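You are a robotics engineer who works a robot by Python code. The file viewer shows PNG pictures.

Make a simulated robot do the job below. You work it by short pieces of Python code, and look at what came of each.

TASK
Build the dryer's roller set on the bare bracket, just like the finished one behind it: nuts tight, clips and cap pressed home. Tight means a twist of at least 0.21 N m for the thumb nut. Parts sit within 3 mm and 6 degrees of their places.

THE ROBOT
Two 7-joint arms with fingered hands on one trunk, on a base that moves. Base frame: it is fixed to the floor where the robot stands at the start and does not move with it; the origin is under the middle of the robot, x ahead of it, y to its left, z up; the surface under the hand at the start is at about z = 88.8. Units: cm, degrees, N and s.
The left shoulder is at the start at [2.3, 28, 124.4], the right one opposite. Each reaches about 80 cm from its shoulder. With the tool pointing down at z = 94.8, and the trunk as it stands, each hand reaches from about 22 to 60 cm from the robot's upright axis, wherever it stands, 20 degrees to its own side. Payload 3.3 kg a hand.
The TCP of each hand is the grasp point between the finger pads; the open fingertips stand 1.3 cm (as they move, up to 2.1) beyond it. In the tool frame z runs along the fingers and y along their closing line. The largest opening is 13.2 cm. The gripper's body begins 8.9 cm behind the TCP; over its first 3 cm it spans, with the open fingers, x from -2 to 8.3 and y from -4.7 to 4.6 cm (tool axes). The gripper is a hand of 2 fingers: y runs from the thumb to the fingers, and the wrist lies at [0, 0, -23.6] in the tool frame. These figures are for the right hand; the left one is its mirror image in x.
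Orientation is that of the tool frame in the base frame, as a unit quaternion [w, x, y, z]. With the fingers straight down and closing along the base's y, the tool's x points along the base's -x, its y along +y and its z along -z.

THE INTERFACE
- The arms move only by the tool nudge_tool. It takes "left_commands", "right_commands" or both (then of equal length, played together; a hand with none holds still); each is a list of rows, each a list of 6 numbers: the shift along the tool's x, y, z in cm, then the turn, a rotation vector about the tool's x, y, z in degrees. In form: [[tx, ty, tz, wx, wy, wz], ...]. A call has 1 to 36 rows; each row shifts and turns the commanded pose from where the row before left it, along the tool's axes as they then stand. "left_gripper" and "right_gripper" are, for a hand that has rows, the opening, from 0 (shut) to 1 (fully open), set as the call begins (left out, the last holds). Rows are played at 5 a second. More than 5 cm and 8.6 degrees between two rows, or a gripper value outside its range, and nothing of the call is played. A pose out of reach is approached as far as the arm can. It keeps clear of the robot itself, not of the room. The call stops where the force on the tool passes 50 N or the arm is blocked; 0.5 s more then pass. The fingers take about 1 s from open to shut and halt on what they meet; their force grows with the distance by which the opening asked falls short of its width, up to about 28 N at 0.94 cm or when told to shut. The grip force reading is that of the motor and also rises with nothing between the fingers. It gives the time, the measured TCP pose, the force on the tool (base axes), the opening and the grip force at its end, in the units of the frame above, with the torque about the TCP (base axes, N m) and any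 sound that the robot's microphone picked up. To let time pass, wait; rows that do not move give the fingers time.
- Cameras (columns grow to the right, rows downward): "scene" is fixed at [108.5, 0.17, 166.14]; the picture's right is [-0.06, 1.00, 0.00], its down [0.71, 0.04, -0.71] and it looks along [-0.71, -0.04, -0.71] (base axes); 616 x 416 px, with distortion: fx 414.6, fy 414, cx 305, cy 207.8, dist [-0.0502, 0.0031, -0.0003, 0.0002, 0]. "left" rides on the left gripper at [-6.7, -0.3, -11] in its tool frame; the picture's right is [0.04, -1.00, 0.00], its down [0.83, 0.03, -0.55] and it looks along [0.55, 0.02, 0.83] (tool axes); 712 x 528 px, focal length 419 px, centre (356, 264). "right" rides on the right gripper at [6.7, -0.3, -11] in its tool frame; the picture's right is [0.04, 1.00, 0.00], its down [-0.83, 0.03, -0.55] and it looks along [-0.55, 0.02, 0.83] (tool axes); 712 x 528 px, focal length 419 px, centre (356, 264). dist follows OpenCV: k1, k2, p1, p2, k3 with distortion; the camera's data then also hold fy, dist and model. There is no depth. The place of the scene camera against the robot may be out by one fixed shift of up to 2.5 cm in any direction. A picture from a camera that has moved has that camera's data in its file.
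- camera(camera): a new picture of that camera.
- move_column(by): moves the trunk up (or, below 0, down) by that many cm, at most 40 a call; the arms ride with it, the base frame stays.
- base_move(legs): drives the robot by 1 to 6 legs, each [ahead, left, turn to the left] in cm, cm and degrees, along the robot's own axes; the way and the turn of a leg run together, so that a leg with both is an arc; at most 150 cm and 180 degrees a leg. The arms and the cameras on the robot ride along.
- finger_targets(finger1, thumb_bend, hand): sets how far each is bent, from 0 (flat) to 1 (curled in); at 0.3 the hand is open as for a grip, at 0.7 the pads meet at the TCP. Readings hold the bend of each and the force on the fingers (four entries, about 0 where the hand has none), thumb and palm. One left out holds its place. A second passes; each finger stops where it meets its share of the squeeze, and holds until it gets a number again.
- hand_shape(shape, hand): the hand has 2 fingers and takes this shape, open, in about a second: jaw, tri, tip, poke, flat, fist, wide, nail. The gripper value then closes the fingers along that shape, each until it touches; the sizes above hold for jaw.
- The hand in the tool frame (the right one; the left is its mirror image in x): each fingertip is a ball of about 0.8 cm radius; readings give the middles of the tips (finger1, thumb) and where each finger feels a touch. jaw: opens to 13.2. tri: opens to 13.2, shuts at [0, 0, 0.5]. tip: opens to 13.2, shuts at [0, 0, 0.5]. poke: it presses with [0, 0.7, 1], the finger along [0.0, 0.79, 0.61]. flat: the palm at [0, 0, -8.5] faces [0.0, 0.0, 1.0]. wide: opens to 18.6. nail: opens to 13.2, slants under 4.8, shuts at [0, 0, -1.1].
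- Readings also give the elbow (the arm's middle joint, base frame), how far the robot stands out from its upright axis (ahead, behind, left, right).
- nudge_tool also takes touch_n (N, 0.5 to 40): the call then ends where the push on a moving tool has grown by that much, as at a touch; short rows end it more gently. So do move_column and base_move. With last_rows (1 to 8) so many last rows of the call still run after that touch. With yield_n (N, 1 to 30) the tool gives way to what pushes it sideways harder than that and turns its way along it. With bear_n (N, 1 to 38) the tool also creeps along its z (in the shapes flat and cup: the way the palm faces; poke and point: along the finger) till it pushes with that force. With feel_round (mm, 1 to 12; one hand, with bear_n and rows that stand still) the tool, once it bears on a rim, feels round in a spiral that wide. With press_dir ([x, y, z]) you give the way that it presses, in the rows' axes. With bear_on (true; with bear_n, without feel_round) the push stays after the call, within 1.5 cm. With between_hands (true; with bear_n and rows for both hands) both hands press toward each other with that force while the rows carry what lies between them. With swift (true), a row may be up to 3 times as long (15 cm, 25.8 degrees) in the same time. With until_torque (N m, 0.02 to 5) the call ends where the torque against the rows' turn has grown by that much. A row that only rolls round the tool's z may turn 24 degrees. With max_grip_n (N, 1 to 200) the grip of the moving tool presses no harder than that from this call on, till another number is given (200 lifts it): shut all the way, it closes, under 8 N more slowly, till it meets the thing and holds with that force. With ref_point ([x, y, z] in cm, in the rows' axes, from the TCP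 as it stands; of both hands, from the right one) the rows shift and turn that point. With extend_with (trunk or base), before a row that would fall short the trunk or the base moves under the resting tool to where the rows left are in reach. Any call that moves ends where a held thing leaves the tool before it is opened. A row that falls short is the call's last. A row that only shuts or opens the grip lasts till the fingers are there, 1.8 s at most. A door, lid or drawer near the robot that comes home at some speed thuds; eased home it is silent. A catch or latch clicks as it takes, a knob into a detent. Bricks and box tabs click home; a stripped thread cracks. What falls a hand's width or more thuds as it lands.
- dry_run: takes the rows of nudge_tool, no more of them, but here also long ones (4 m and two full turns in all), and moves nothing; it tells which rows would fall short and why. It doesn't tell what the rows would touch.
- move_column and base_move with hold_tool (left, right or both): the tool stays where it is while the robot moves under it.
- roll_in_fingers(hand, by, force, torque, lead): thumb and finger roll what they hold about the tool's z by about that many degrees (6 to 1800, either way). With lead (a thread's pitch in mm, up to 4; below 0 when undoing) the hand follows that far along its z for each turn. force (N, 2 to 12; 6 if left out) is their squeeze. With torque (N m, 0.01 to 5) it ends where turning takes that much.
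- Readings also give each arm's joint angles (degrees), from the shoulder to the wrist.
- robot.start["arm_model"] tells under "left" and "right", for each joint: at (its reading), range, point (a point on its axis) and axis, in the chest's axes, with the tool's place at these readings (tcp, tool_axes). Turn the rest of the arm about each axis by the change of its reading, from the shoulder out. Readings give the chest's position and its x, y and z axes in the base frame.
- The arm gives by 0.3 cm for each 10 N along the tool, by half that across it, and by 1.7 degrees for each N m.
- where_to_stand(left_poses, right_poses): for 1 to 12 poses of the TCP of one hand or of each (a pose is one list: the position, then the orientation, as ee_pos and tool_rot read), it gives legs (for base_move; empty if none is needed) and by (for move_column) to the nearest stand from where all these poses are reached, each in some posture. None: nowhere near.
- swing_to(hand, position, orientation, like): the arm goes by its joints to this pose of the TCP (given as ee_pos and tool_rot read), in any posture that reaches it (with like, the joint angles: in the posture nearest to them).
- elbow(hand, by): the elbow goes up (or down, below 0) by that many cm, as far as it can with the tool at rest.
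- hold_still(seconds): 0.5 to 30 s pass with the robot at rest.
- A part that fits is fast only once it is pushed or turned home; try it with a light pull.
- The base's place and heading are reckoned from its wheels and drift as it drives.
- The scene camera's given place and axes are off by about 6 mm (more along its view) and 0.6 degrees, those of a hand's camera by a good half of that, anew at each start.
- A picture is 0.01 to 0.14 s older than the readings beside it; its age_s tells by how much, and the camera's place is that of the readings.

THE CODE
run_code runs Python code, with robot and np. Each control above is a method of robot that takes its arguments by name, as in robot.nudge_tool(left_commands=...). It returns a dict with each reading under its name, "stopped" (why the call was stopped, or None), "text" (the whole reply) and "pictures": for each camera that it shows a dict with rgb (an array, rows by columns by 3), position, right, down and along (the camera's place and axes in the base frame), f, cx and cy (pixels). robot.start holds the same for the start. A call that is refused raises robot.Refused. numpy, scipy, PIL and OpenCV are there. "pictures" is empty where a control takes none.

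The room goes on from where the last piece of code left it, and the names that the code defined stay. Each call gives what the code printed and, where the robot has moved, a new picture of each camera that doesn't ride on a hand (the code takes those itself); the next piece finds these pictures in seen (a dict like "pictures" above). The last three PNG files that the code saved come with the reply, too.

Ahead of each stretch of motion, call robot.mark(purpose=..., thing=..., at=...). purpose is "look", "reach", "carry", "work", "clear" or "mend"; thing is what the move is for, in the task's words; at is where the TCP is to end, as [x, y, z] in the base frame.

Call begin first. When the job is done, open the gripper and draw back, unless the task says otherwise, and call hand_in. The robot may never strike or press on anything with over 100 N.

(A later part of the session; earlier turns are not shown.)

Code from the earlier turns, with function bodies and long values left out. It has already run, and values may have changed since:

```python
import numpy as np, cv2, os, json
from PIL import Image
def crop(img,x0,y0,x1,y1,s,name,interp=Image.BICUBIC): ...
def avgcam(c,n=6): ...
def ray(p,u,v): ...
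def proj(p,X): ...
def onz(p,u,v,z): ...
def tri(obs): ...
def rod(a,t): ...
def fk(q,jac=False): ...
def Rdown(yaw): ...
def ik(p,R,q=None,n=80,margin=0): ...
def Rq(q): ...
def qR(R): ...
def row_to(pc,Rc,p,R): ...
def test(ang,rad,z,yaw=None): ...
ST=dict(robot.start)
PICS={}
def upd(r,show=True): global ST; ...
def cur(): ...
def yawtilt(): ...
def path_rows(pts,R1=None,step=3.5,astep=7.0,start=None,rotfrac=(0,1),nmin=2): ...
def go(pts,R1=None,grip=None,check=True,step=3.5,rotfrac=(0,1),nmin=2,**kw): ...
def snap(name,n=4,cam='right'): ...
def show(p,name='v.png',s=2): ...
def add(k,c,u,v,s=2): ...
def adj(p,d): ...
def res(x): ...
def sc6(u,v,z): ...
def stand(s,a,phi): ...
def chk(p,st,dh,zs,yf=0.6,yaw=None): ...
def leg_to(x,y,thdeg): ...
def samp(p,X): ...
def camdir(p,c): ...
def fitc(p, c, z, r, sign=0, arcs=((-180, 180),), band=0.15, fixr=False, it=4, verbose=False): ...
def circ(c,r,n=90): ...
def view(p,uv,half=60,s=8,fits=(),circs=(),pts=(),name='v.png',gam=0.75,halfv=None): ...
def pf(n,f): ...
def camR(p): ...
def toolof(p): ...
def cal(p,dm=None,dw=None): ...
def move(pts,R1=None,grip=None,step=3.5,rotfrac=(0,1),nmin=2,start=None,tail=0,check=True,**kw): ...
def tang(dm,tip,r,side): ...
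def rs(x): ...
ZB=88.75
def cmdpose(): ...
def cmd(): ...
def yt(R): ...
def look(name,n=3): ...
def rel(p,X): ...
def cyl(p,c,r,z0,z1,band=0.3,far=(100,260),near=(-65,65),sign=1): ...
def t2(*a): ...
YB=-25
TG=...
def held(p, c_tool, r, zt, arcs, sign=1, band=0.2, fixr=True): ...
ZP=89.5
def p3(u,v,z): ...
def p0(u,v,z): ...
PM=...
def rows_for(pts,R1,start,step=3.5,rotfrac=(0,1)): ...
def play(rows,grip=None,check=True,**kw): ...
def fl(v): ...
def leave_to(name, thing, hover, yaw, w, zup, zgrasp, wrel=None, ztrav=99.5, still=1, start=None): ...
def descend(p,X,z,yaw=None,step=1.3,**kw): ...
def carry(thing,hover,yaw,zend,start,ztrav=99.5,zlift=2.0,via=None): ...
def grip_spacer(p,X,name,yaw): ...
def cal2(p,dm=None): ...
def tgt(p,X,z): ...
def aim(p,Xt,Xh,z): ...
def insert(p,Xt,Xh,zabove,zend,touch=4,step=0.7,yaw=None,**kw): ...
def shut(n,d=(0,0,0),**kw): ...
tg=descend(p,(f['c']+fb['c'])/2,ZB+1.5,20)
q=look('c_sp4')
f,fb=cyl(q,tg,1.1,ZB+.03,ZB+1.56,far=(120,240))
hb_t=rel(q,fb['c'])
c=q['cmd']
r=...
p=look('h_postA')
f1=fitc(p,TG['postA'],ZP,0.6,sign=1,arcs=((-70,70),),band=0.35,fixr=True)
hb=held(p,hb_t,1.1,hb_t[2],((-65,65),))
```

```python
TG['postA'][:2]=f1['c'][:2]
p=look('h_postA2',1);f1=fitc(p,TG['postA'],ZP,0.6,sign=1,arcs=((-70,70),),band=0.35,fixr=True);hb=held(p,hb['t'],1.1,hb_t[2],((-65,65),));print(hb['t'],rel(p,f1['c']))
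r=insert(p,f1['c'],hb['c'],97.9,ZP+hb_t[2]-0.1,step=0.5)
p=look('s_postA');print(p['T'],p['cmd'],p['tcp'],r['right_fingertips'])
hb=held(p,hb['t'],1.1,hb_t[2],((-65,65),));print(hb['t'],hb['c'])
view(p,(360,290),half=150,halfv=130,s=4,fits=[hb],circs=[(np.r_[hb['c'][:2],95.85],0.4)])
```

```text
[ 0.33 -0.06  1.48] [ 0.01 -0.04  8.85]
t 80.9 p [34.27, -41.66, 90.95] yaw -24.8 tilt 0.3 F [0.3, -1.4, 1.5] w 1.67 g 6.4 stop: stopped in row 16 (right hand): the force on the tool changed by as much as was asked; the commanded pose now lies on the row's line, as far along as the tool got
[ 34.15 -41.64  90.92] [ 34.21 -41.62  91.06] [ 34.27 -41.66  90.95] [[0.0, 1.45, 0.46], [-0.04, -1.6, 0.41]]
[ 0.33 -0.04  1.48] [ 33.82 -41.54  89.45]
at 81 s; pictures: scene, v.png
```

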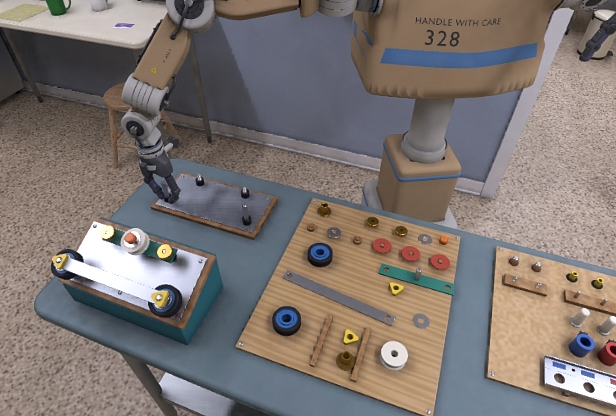

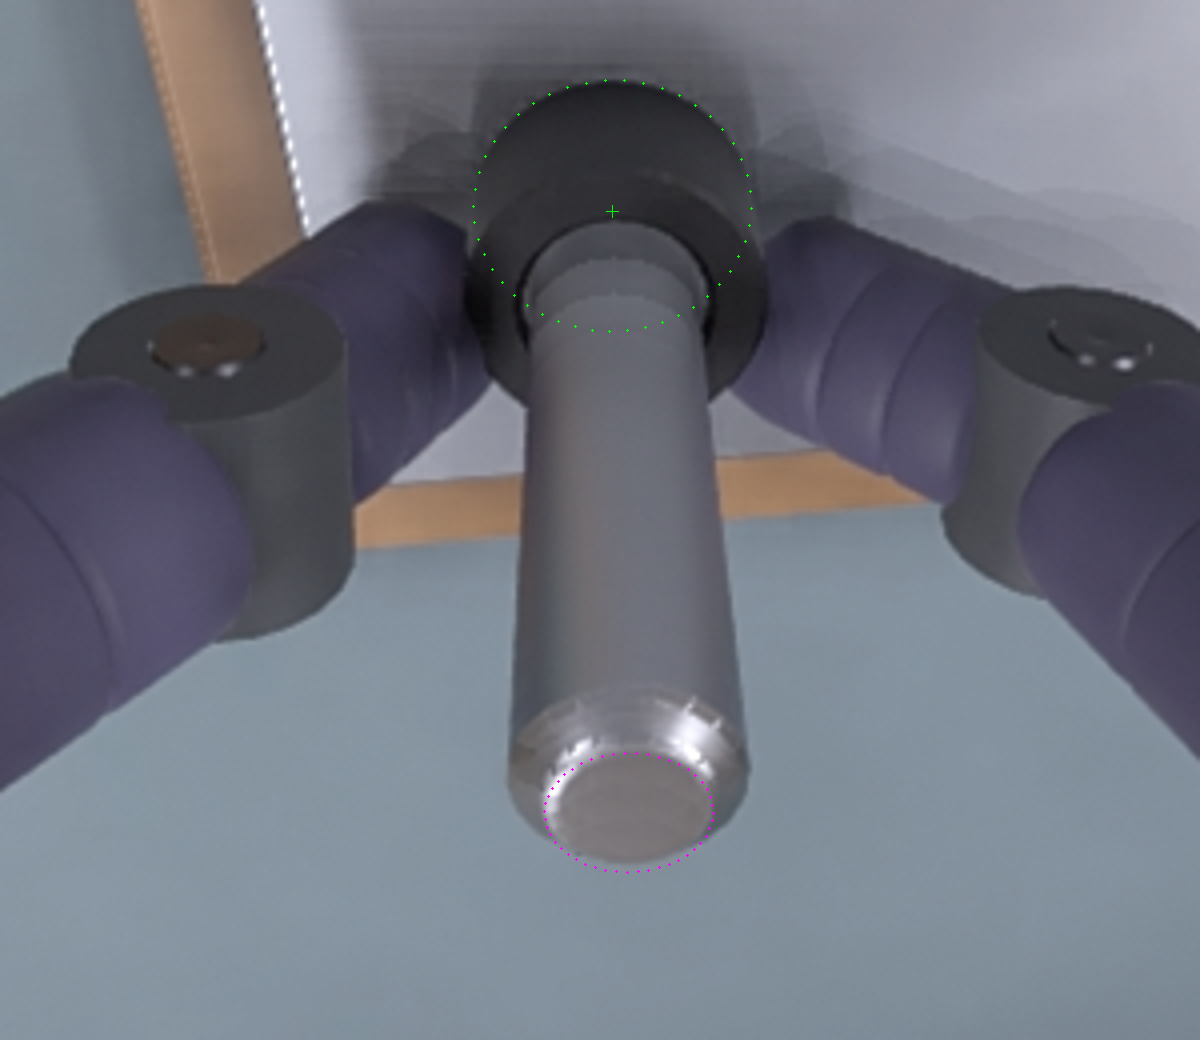

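```python
pA=cal2(PICS['h_sp1']);pB=cal2(PICS['m1']);pC=cal(PICS['h_sp2']);pD=cal(PICS['r3'])
for z in (89.5,89.75,90.0):
    fs=[fitc(pA,onz(pA,496,378,z),z,2.0,sign=0,arcs=((-70,-20),(20,150),(-130,-70)),band=0.3),fitc(pB,onz(pB,706,22,z),z,2.0,arcs=((-180,-110),(-110,-20)),band=0.4),fitc(pD,onz(pD,446,18,z),z,2.0,band=0.3)]
    for f in fs: pf(str(z),f)
a=view(pA,(133,215),half=50,s=7,name=None);b=view(pA,(392,322),half=50,s=7,name=None);c_=view(pA,(496,378),half=50,s=7,name=None)
Image.fromarray(np.hstack([a,b,c_])).save('v.png')
for uv,uvt in (((134,211),(128,221)),((391,319),(392,328))):
    fb=fitc(pA,onz(pA,*uv,ZB),ZB,1.0,sign=1,arcs=((-60,60),),band=0.3);pf('peg base',fb)
    for z in (89.45,89.55,89.65,89.75):
        ft=fitc(pA,fb['c'],z,fb['r'],arcs=((110,250),),band=0.25,fixr=True);print(z,ft['c']-fb['c'])
```

```text
89.5 [46.34 13.72 89.5 ] r 2.238 inl 0.77
89.5 [46.66 13.31 89.5 ] r 1.611 inl 0.17
89.5 [46.   13.35 89.5 ] r 2.185 inl 0.83
89.75 [46.09 13.54 89.75] r 2.199 inl 0.79
89.75 [46.59 13.18 89.75] r 1.684 inl 0.44
89.75 [45.99 13.3  89.75] r 2.174 inl 0.83
90.0 [45.84 13.37 90.  ] r 2.161 inl 0.77
90.0 [46.78 13.18 90.  ] r 1.449 inl 0.68
90.0 [45.99 13.25 90.  ] r 2.163 inl 0.83
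peg base [40.94 -3.57 88.75] r 1.089 inl 1.00
89.45 [ 0.06 -0.04  0.7 ]
89.55 [-0.02  0.01  0.8 ]
89.65 [-0.09  0.07  0.9 ]
89.75 [-0.16  0.12  1.  ]
peg base [44.33  7.76 88.75] r 1.086 inl 1.00
89.45 [0.09 0.04 0.7 ]
89.55 [-0.01  0.    0.8 ]
89.65 [-0.11 -0.03  0.9 ]
89.75 [-0.21 -0.06  1.  ]
at 81 s; pictures: none, as the robot has not moved
```

```python
ZR=ZB+0.8
r=leave_to('spacer','red washer',np.r_[46.1,13.5,93.3],20,5.7,97.6,90.12,wrel=3.7,start=(p['cmd'],p['cmdR']))
p=look('h_red1');print(p['T'],p['cmd'],toolof(PICS['h_red1'])[0],r['right_fingertips'])
def disc(p,c,r,z0,z1,band=0.4,far=((110,250),),near=((-70,70),),sign=0):
    f=fitc(p,c,z1,r,sign=sign,arcs=far,band=band,fixr=True);f=fitc(p,f['c'],z1,r,sign=sign,arcs=far,band=0.06)
    fb=fitc(p,f['c'],z0,r,sign=sign,arcs=near,band=0.12,fixr=True);pf('top',f);pf('bot',fb);return f,fb
f,fb=disc(p,[46.1,13.5],2.2,ZR,ZR+0.2)
view(p,(358,205),half=140,halfv=90,s=5,fits=[f,fb])
```

```text
t 83.0 p [34.37, -41.69, 97.48] yaw -24.8 tilt 0.3 F [-0.4, 1.2, -0.5] w 3.68 g 0.0 stop: None
t 87.9 p [46.11, 13.35, 93.43] yaw 20.1 tilt 0.4 F [0.0, 0.0, -0.1] w 5.63 g 0.1 stop: None
[46.   13.5  93.38] [46.11 13.45 93.4 ] [45.93 13.52 93.37] [[0.03, 3.62, 0.55], [-0.04, -3.69, 0.56]]
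top [46.02 13.54 89.75] r 2.200 inl 1.00
bot [46.09 13.61 89.55] r 2.200 inl 0.71
at 88 s; pictures: scene, v.png
```

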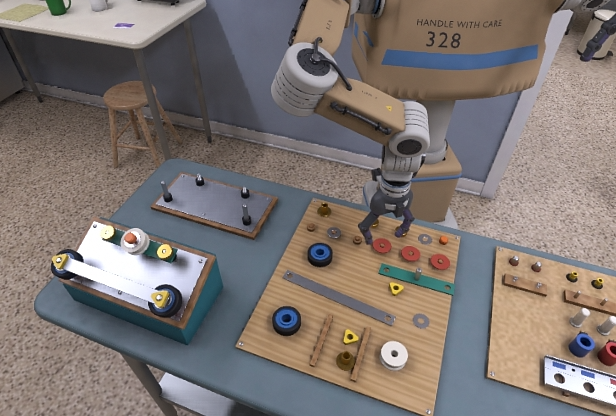

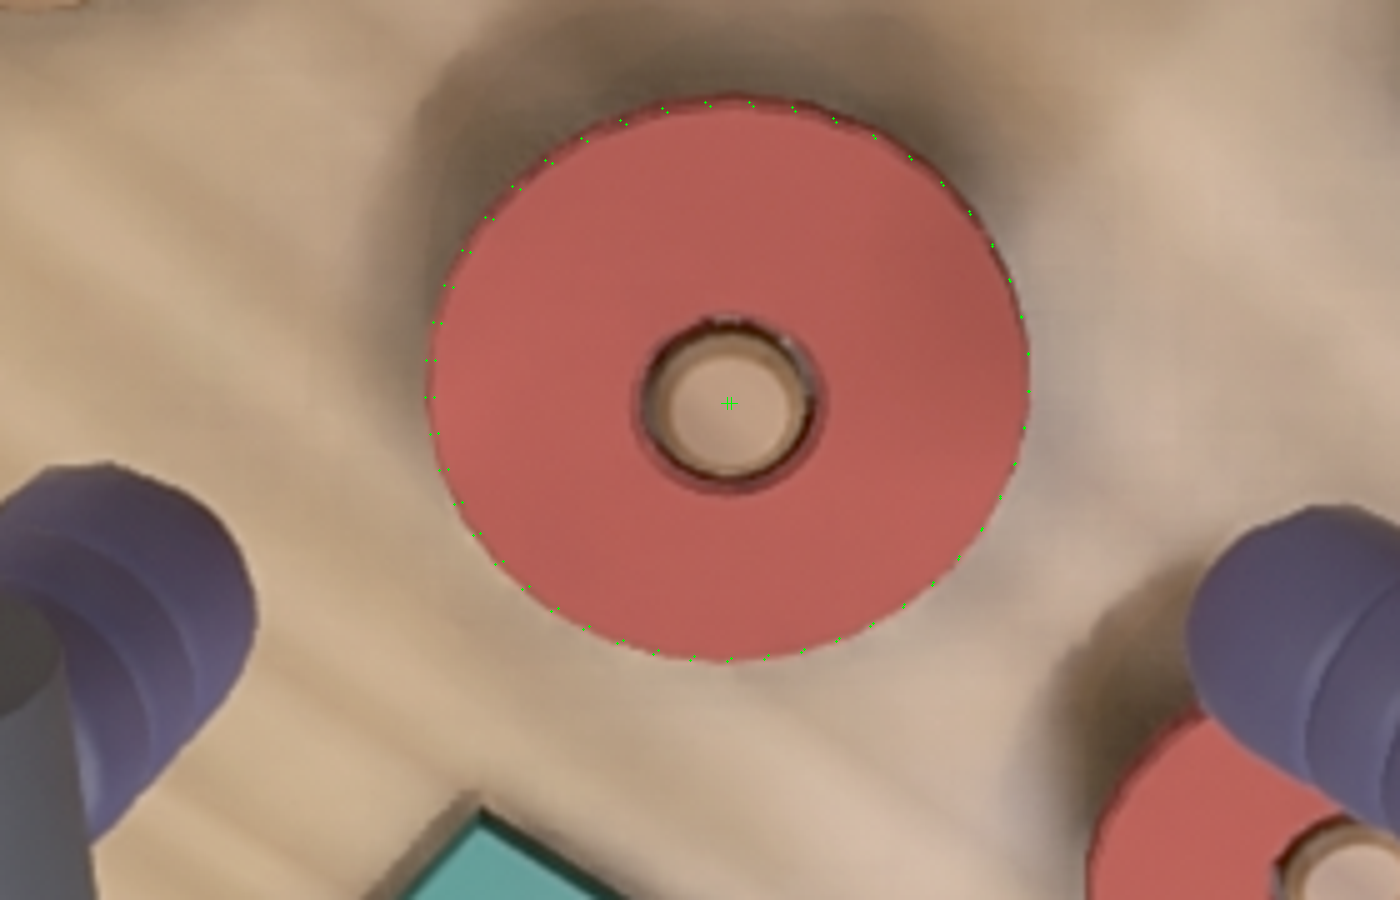

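```python
GX=-0.05
def gpt(X,R): return np.array(X)-R@np.array([GX,0,0])
f=fitc(p,f['c'],ZR+0.27,2.2,arcs=((110,250),),band=0.1,fixr=True);pf('top',f)
tg=descend(p,gpt(f['c'],Rdown(20)),90.2,20)
p=look('g_red1');f=fitc(p,f['c'],ZR+0.27,2.2,arcs=((120,240),),band=0.3,fixr=True);pf('top',f);print(rel(p,f['c']),p['T'],ST['right_fingertips'])
assert abs(rel(p,f['c'])[0]-GX)<0.25
shut(8);q=look('c_red1');f=fitc(q,f['c'],ZR+0.27,2.2,arcs=((120,240),),band=0.3,fixr=True);pf('top',f);print(rel(q,f['c']),q['T'])
view(q,(360,235),half=160,halfv=100,s=4,fits=[f])
```

```text
top [45.98 13.52 89.82] r 2.200 inl 1.00
t 89.0 p [45.87, 13.52, 90.27] yaw 20.1 tilt 0.4 F [-0.9, -0.2, 1.0] w 5.64 g 0.0 stop: None
top [45.99 13.43 89.82] r 2.200 inl 1.00
[-0.1  -0.11  0.4 ] [45.86 13.5  90.22] [[0.03, 3.62, 0.55], [-0.04, -3.69, 0.56]]
t 90.5 p [45.88, 13.48, 90.25] yaw 20.1 tilt 0.3 F [0.6, -1.0, 0.1] w 3.91 g 8.6 stop: None
[[-0.01, 2.76, 0.57], [-0.01, -2.72, 0.4]] [[-0.11, 2.2, 0.39], [0.15, -2.19, 0.37]]
top [45.96 13.56 89.82] r 2.200 inl 1.00
[-0.13  0.03  0.39] [45.85 13.49 90.21]
at 90 s; pictures: scene, v.png
```

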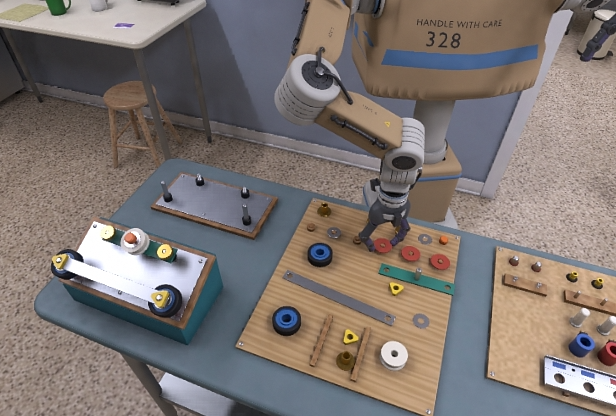

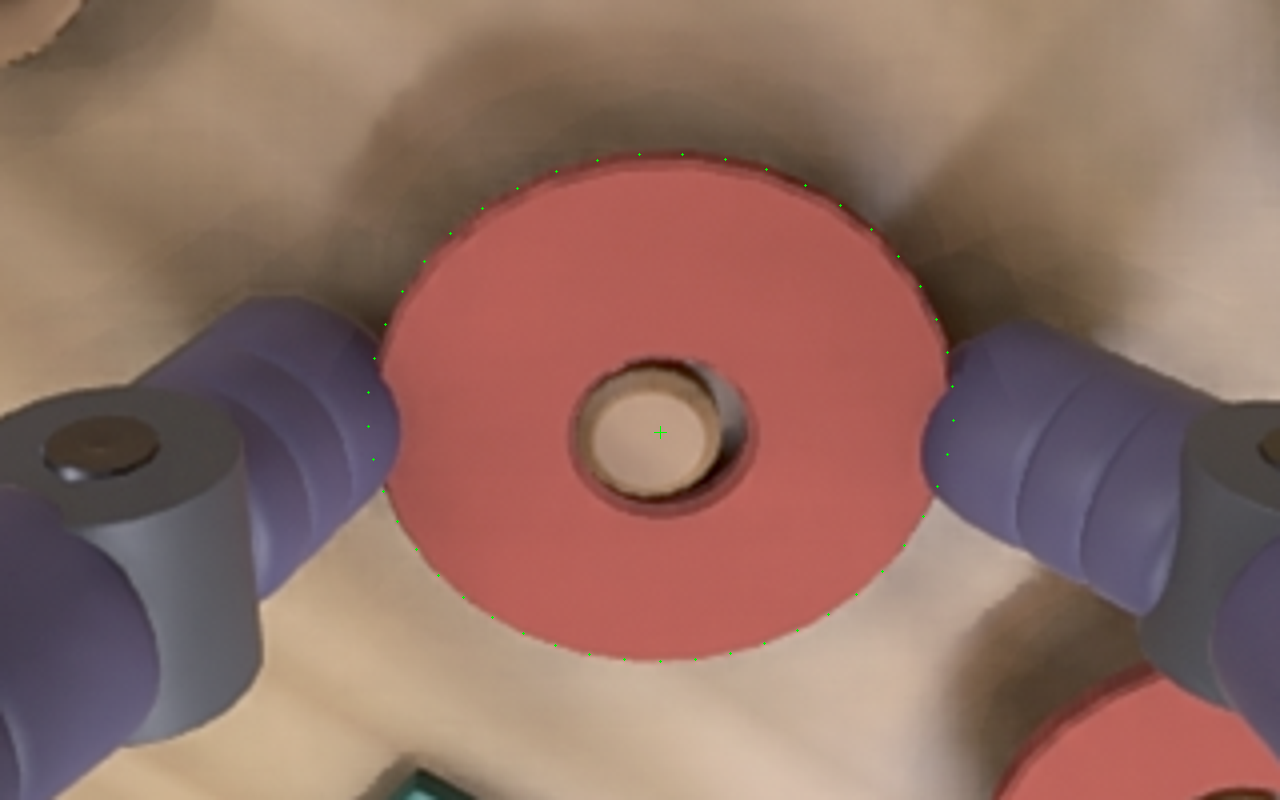

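```python
ht=rel(q,f['c'])
r=carry('red washer',np.r_[TG['postA'][:2]+[-0.1,0],97.5],YB,91.7,(q['cmd'],q['cmdR']),ztrav=100.5)
p=look('h_postA_red');print(p['T'],p['cmd'],p['tcp'],r.get('right_touch'))
f1=fitc(p,TG['postA'],ZP,1.1,sign=1,arcs=((-70,70),),band=0.35,fixr=True);pf('spacer base',f1);print(rel(p,f1['c']))
hb=held(p,ht,2.2,ht[2],((120,240),),sign=0);hh=held(p,ht,0.75,ht[2],((-180,180),),sign=0,band=0.06,fixr=False);print(hb['t'],hh['t'],hh['r'])
view(p,(360,215),half=130,halfv=110,s=5,fits=[f1,hb,hh],circs=[(np.r_[f1['c'][:2],95.85],0.4)])
```

```text
t 95.4 p [33.79, -41.8, 97.56] yaw -25.2 tilt 0.2 F [-0.3, 0.1, 0.4] w 3.8 g 8.1 stop: None
[ 33.81 -41.7   97.49] [ 33.77 -41.58  97.48] [ 33.79 -41.8   97.56] [[-0.14, 2.15, 0.55], [0.04, -2.11, 0.43]]
spacer base [ 33.88 -41.49  89.5 ] r 1.100 inl 1.00
[-0.01  0.22  7.99]
[-0.14 -0.    0.39] [-0.23  0.02  0.39] 0.6988425571078867
at 95 s; pictures: scene, v.png
```

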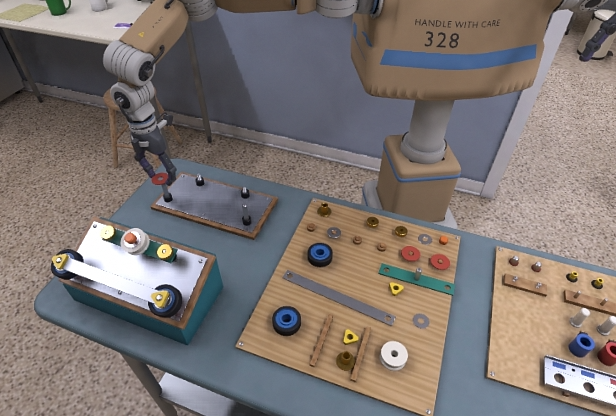

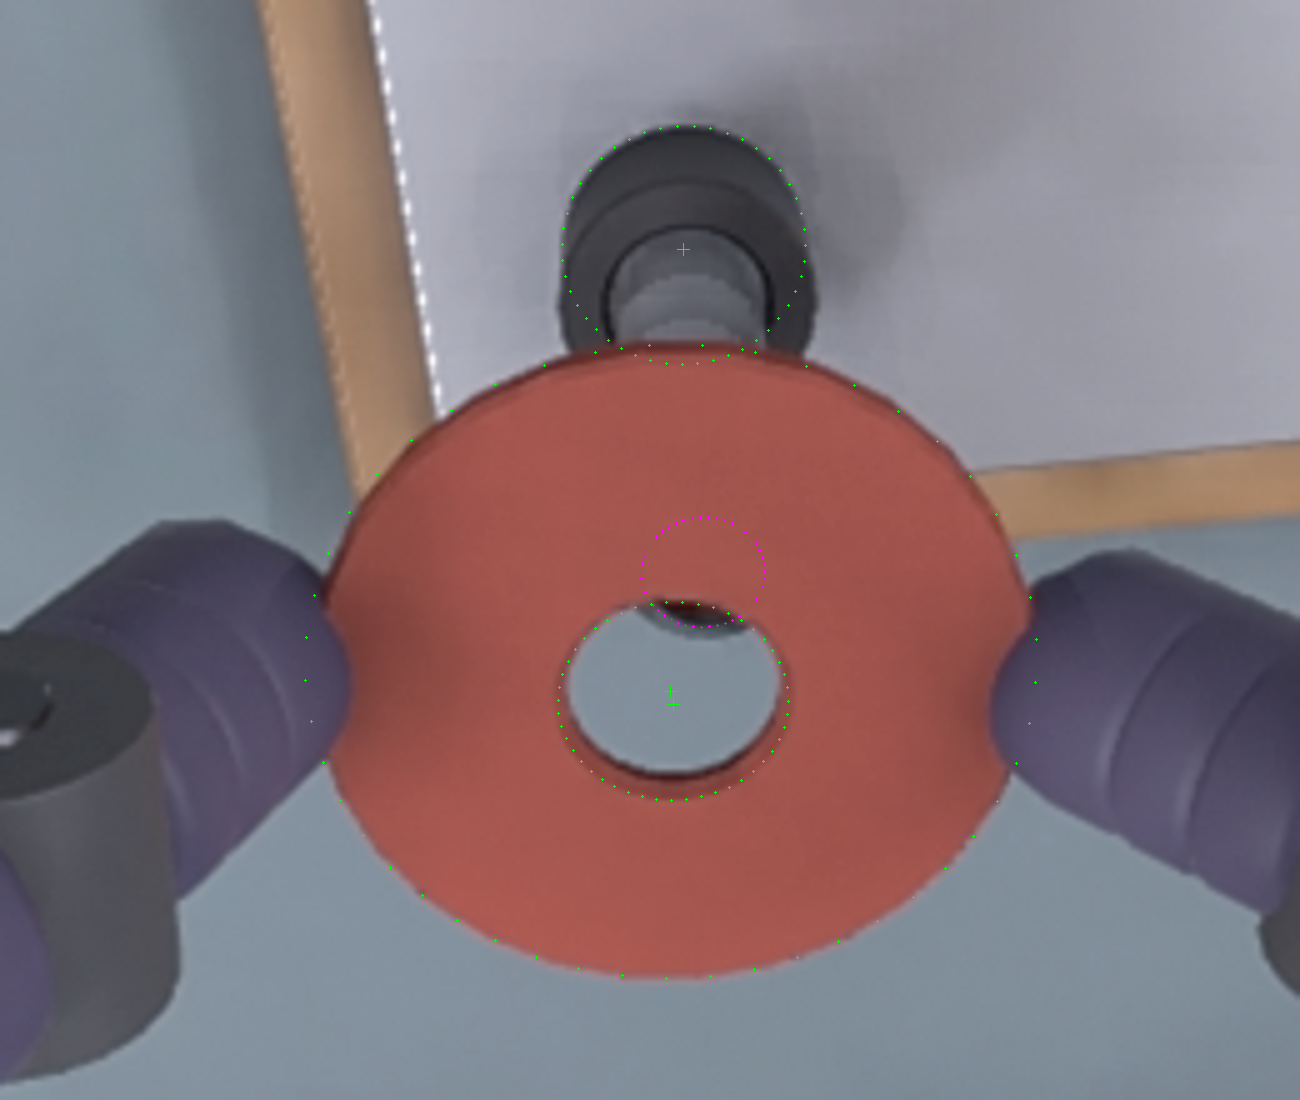

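```python
r=insert(p,f1['c'],(hb['c']*2+hh['c'])/3,97.0,91.55,step=0.5,touch=3)
p=look('s_postA_red');print(p['T'],p['cmd'],p['tcp'],r['right_fingertips'])
hb=held(p,ht,2.2,ht[2]+0.05,((-60,60),),sign=0);print(hb['t'],hb['c'])
view(p,(360,290),half=150,halfv=140,s=4,fits=[hb],circs=[(np.r_[hb['c'][:2],95.85],0.4)])
```

```text
t 98.5 p [33.61, -41.67, 91.69] yaw -25.2 tilt 0.3 F [-2.4, -2.8, -1.9] w 2.87 g 7.7 stop: stopped in row 12 (right hand): the force on the tool changed by as much as was asked; the commanded pose now lies on the row's line, as far along as the tool got
[ 33.66 -41.57  91.75] [ 33.75 -41.42  91.79] [ 33.61 -41.67  91.69] [[0.01, 1.85, 0.46], [0.04, -2.33, 0.5]]
[-0.1  -0.41  0.44] [ 33.57 -41.98  91.31]
at 99 s; pictures: scene, v.png
```

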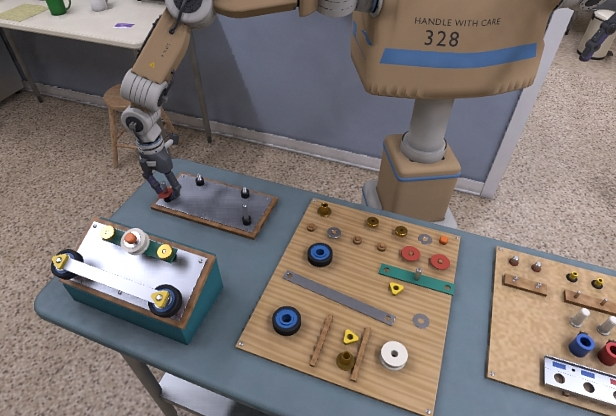

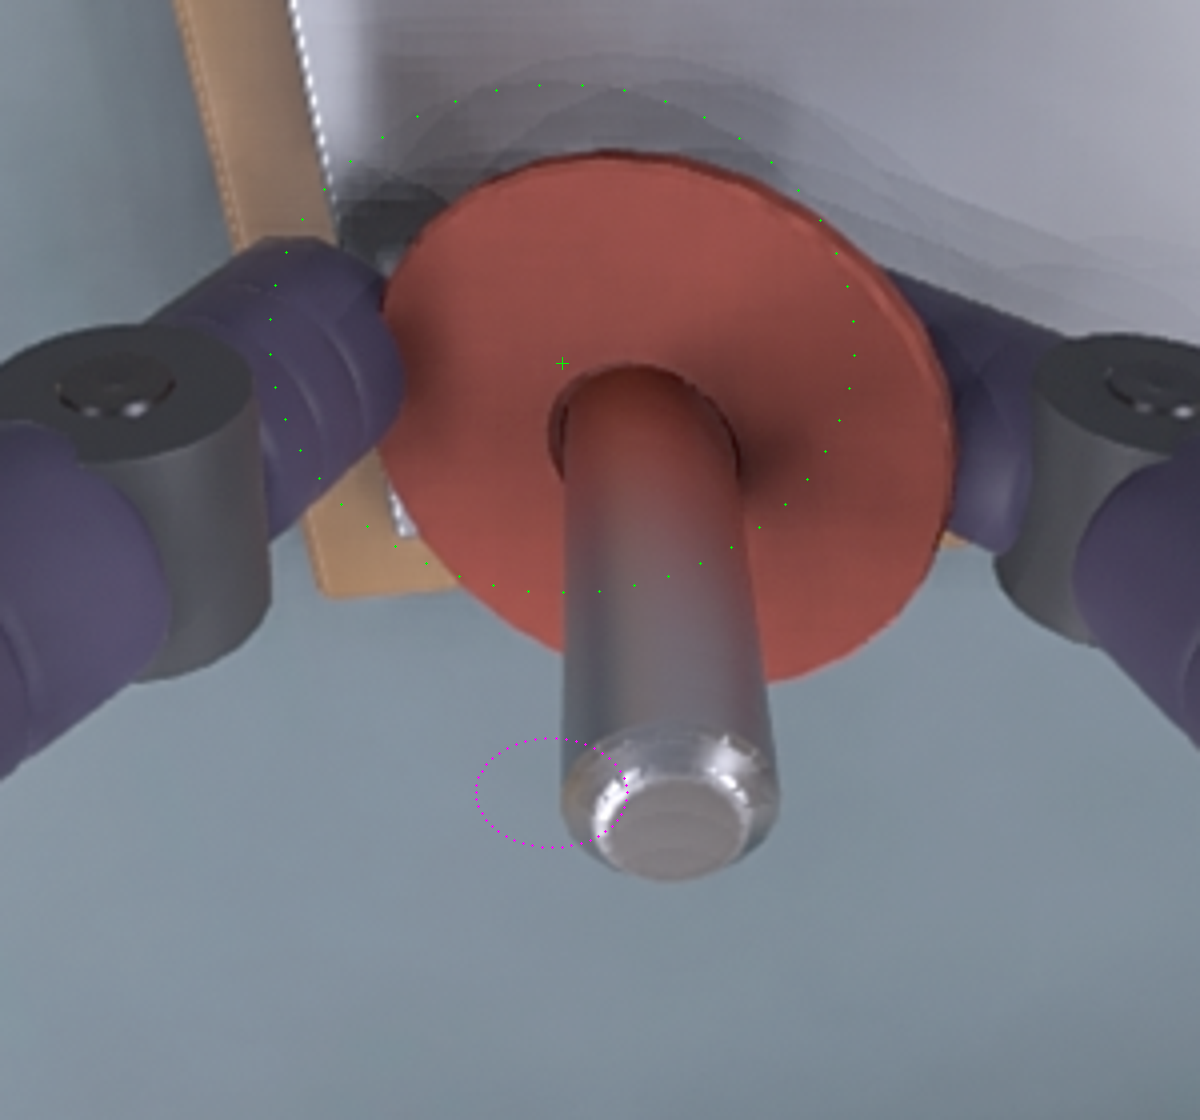

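```python
robot.mark(purpose='clear',thing='red washer',at=fl(p['cmd']))
r=play([[0]*6],grip=5.9/13.2)
p=look('o_postA_red');print(p['T'],p['cmd'],r['right_fingertips'])
f=fitc(p,TG['postA'],91.2,2.2,arcs=((-60,60),),band=0.3,fixr=True);pf('red',f)
view(p,(360,290),half=170,halfv=140,s=4,fits=[f])
```

```text
t 100.7 p [33.57, -41.48, 91.83] yaw -25.2 tilt 0.2 F [0.2, -0.6, -0.9] w 5.88 g 0.0 stop: None
[ 33.63 -41.46  91.8 ] [ 33.74 -41.44  91.76] [[0.06, 3.77, 0.5], [-0.03, -3.79, 0.51]]
red [ 33.92 -41.54  91.2 ] r 2.200 inl 0.60
at 101 s; pictures: scene, v.png
```

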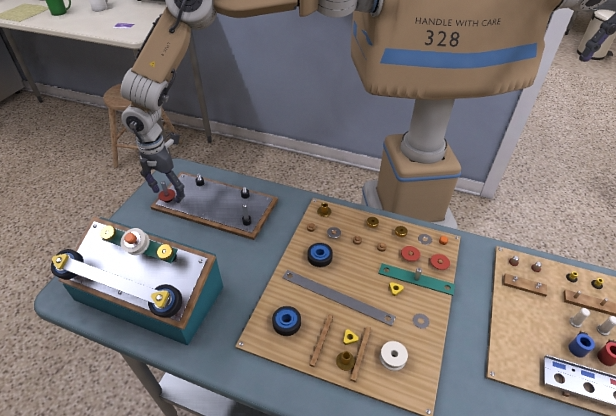

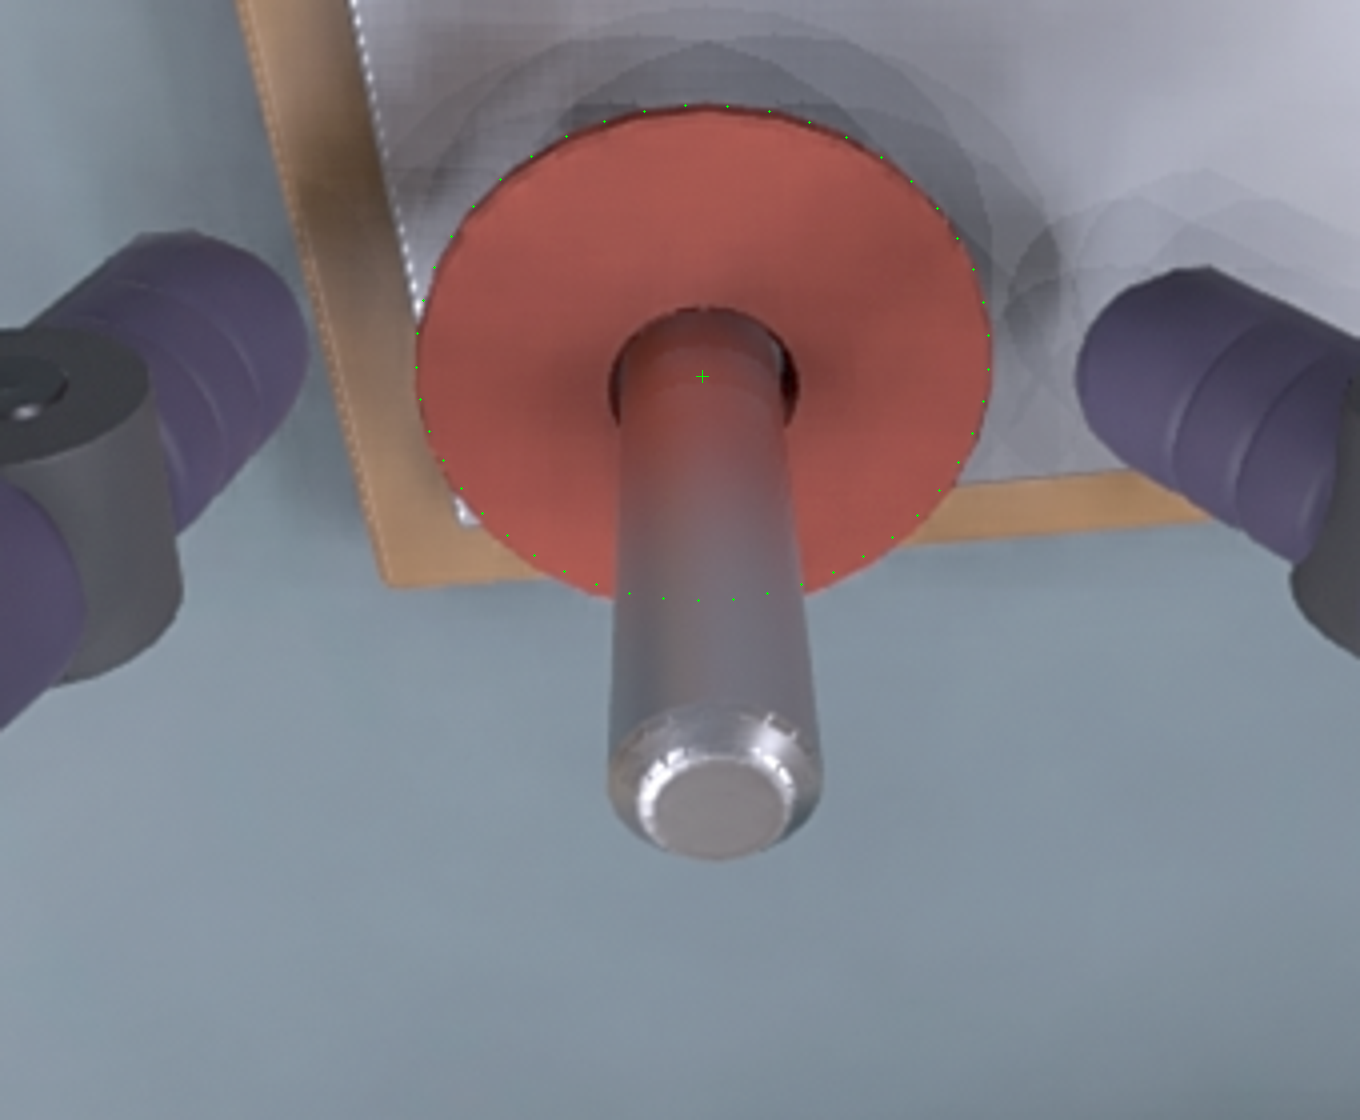

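```python
def pick_red(name,c,yaw):
    p=look('h_'+name);f=fitc(p,c,ZR+0.27,2.2,arcs=((110,250),),band=0.5,fixr=True);f2=fitc(p,f['c'],ZR+0.27,2.2,arcs=((110,250),),band=0.06);pf('top',f2)
    view(p,(356,200),half=350,halfv=200,s=2,fits=[f],name='a.png')
    assert f['inl']>.85 and abs(f2['r']-2.2)<.06
    descend(p,gpt(f['c'],Rdown(yaw)),90.24,yaw)
    p=look('g_'+name);f=fitc(p,f['c'],ZR+0.27,2.2,arcs=((120,240),),band=0.3,fixr=True);print(rel(p,f['c']),p['T'])
    assert abs(rel(p,f['c'])[0]-GX)<0.25
    shut(6);q=look('c_'+name);f=fitc(q,f['c'],ZR+0.27,2.2,arcs=((120,240),),band=0.3,fixr=True);pf('top',f);print(rel(q,f['c']),q['T'])
    view(q,(360,235),half=160,halfv=100,s=4,fits=[f]);return q,rel(q,f['c'])
r=leave_to('red washer','second red washer',np.r_[48.0,20.0,93.3],25,5.9,97.6,90.2,still=0,start=(p['cmd'],p['cmdR']))
q,ht=pick_red('red2',[48.0,20.0],25)
```

```text
t 101.9 p [34.0, -41.5, 97.61] yaw -25.2 tilt 0.2 F [-0.4, 0.3, 0.1] w 5.88 g 0.0 stop: None
t 107.2 p [48.0, 20.14, 93.22] yaw 24.8 tilt 0.3 F [-0.1, -0.4, 0.0] w 5.88 g 0.0 stop: None
top [48.01 19.92 89.82] r 2.193 inl 1.00
t 108.5 p [47.93, 19.91, 90.29] yaw 24.7 tilt 0.3 F [0.4, -0.6, 0.5] w 5.88 g 0.2 stop: None
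[-0.06  0.01  0.42] [47.92 19.99 90.24]
t 109.8 p [47.93, 19.91, 90.3] yaw 24.8 tilt 0.2 F [-1.1, 0.3, 0.0] w 4.0 g 5.8 stop: None
[[0.02, 2.8, 0.53], [0.11, -2.61, 0.36]] [[-0.09, 2.17, 0.45], [0.19, -2.13, 0.41]]
top [48.04 20.1  89.82] r 2.200 inl 1.00
[-0.13  0.04  0.42] [47.94 20.   90.24]
at 110 s; pictures: scene, a.png, v.png
```

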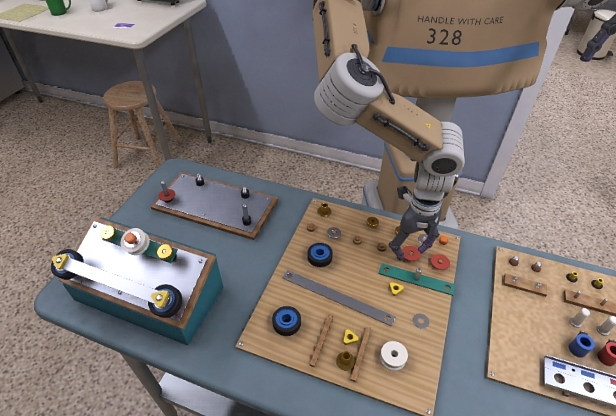

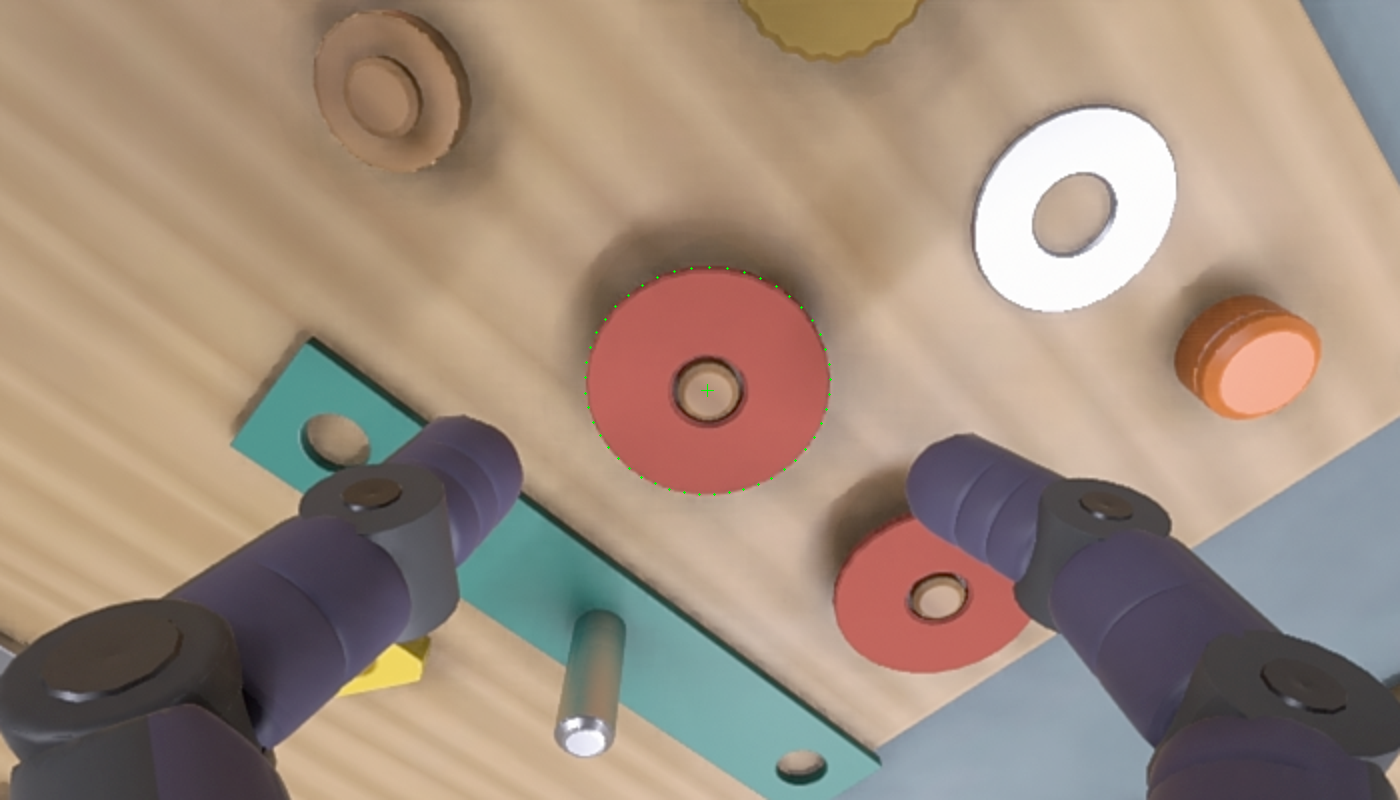

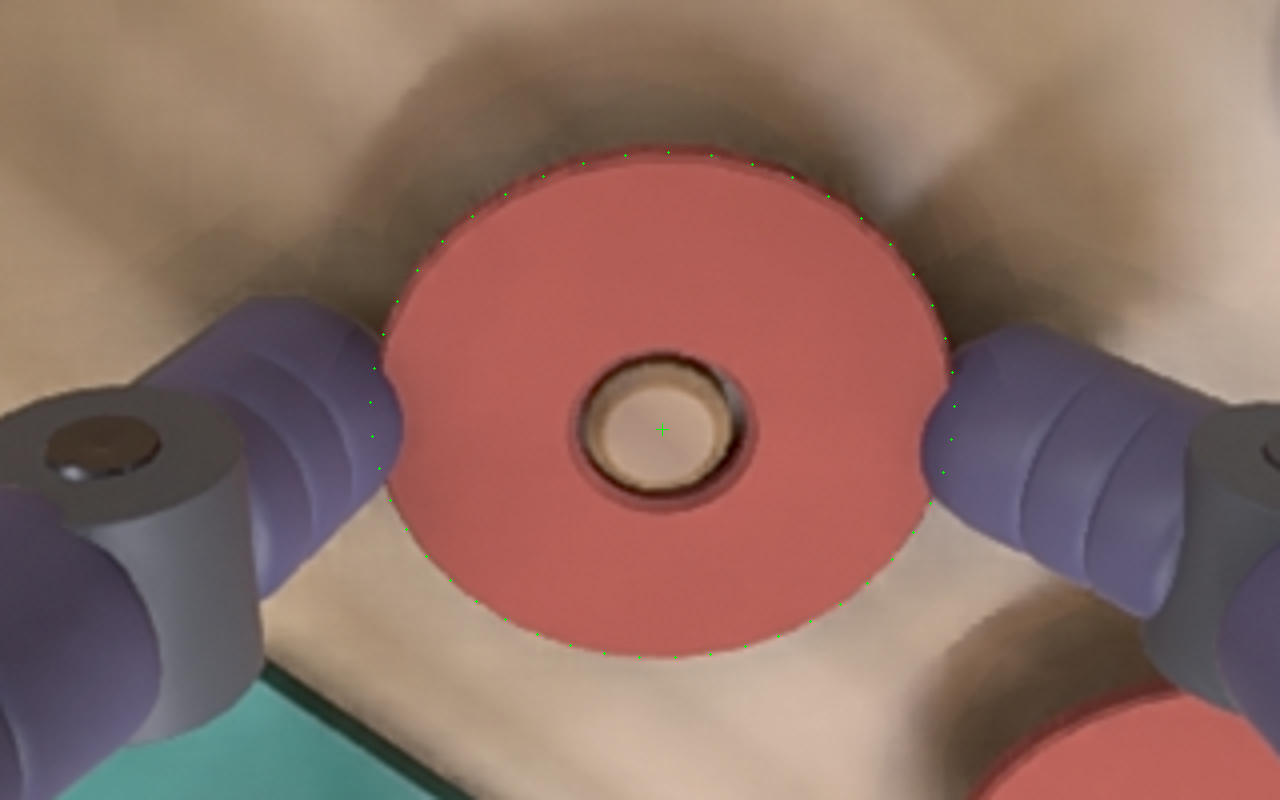

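```python
ht=ht+[-0.03,0,0.05]
r=carry('red washer',np.r_[TG['postB'][:2]+[-0.12,0.03],97.5],YB,91.95,(q['cmd'],q['cmdR']),ztrav=99.5)
p=look('h_postB_red');print(p['T'],p['cmd'],p['tcp'],r.get('right_touch'))
f1=fitc(p,TG['postB'],ZP,1.1,sign=1,arcs=((-70,70),),band=0.35,fixr=True);pf('spacer base',f1);print(rel(p,f1['c']))
hb=held(p,ht,2.2,ht[2],((120,240),),sign=0);hh=held(p,ht,0.72,ht[2],((-180,180),),sign=0,band=0.06,fixr=False);print(hb['t'],hh['t'],hh['r'],hb['inl'])
view(p,(360,215),half=130,halfv=110,s=5,fits=[f1,hb,hh],circs=[(np.r_[f1['c'][:2],95.85],0.4)],name='a.png')
assert f1['inl']>.8 and hb['inl']>.8 and np.linalg.norm(hb['t']-ht)<0.15 and np.linalg.norm(hb['t']-hh['t'])<0.12
r=insert(p,f1['c'],(hb['c']*2+hh['c'])/3,97.0,91.95,step=0.5,touch=3)
p=look('s_postB_red');print(p['T'],p['cmd'],p['tcp'],r['right_fingertips'])
view(p,(360,290),half=150,halfv=140,s=4)
```

```text
t 114.1 p [40.57, -19.39, 97.55] yaw -25.1 tilt 0.1 F [0.7, -0.4, 0.2] w 3.79 g 5.3 stop: None
[ 40.5  -19.34  97.49] [ 40.46 -19.41  97.52] [ 40.57 -19.39  97.55] [[-0.13, 2.26, 0.55], [0.18, -2.03, 0.5]]
spacer base [ 40.6  -19.63  89.5 ] r 1.100 inl 1.00
[-0.24 -0.21  7.99]
[-0.13  0.07  0.47] [-0.21  0.09  0.47] 0.7023912007085737 1.0
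t 117.4 p [40.44, -19.47, 91.96] yaw -25.1 tilt 0.0 F [0.3, 0.9, 0.4] w 3.77 g 5.9 stop: None
[ 40.36 -19.62  91.98] [ 40.42 -19.65  91.94] [ 40.44 -19.47  91.96] [[0.02, 2.8, 0.53], [0.0, -2.69, 0.51]]
at 117 s; pictures: scene, a.png, v.png
```

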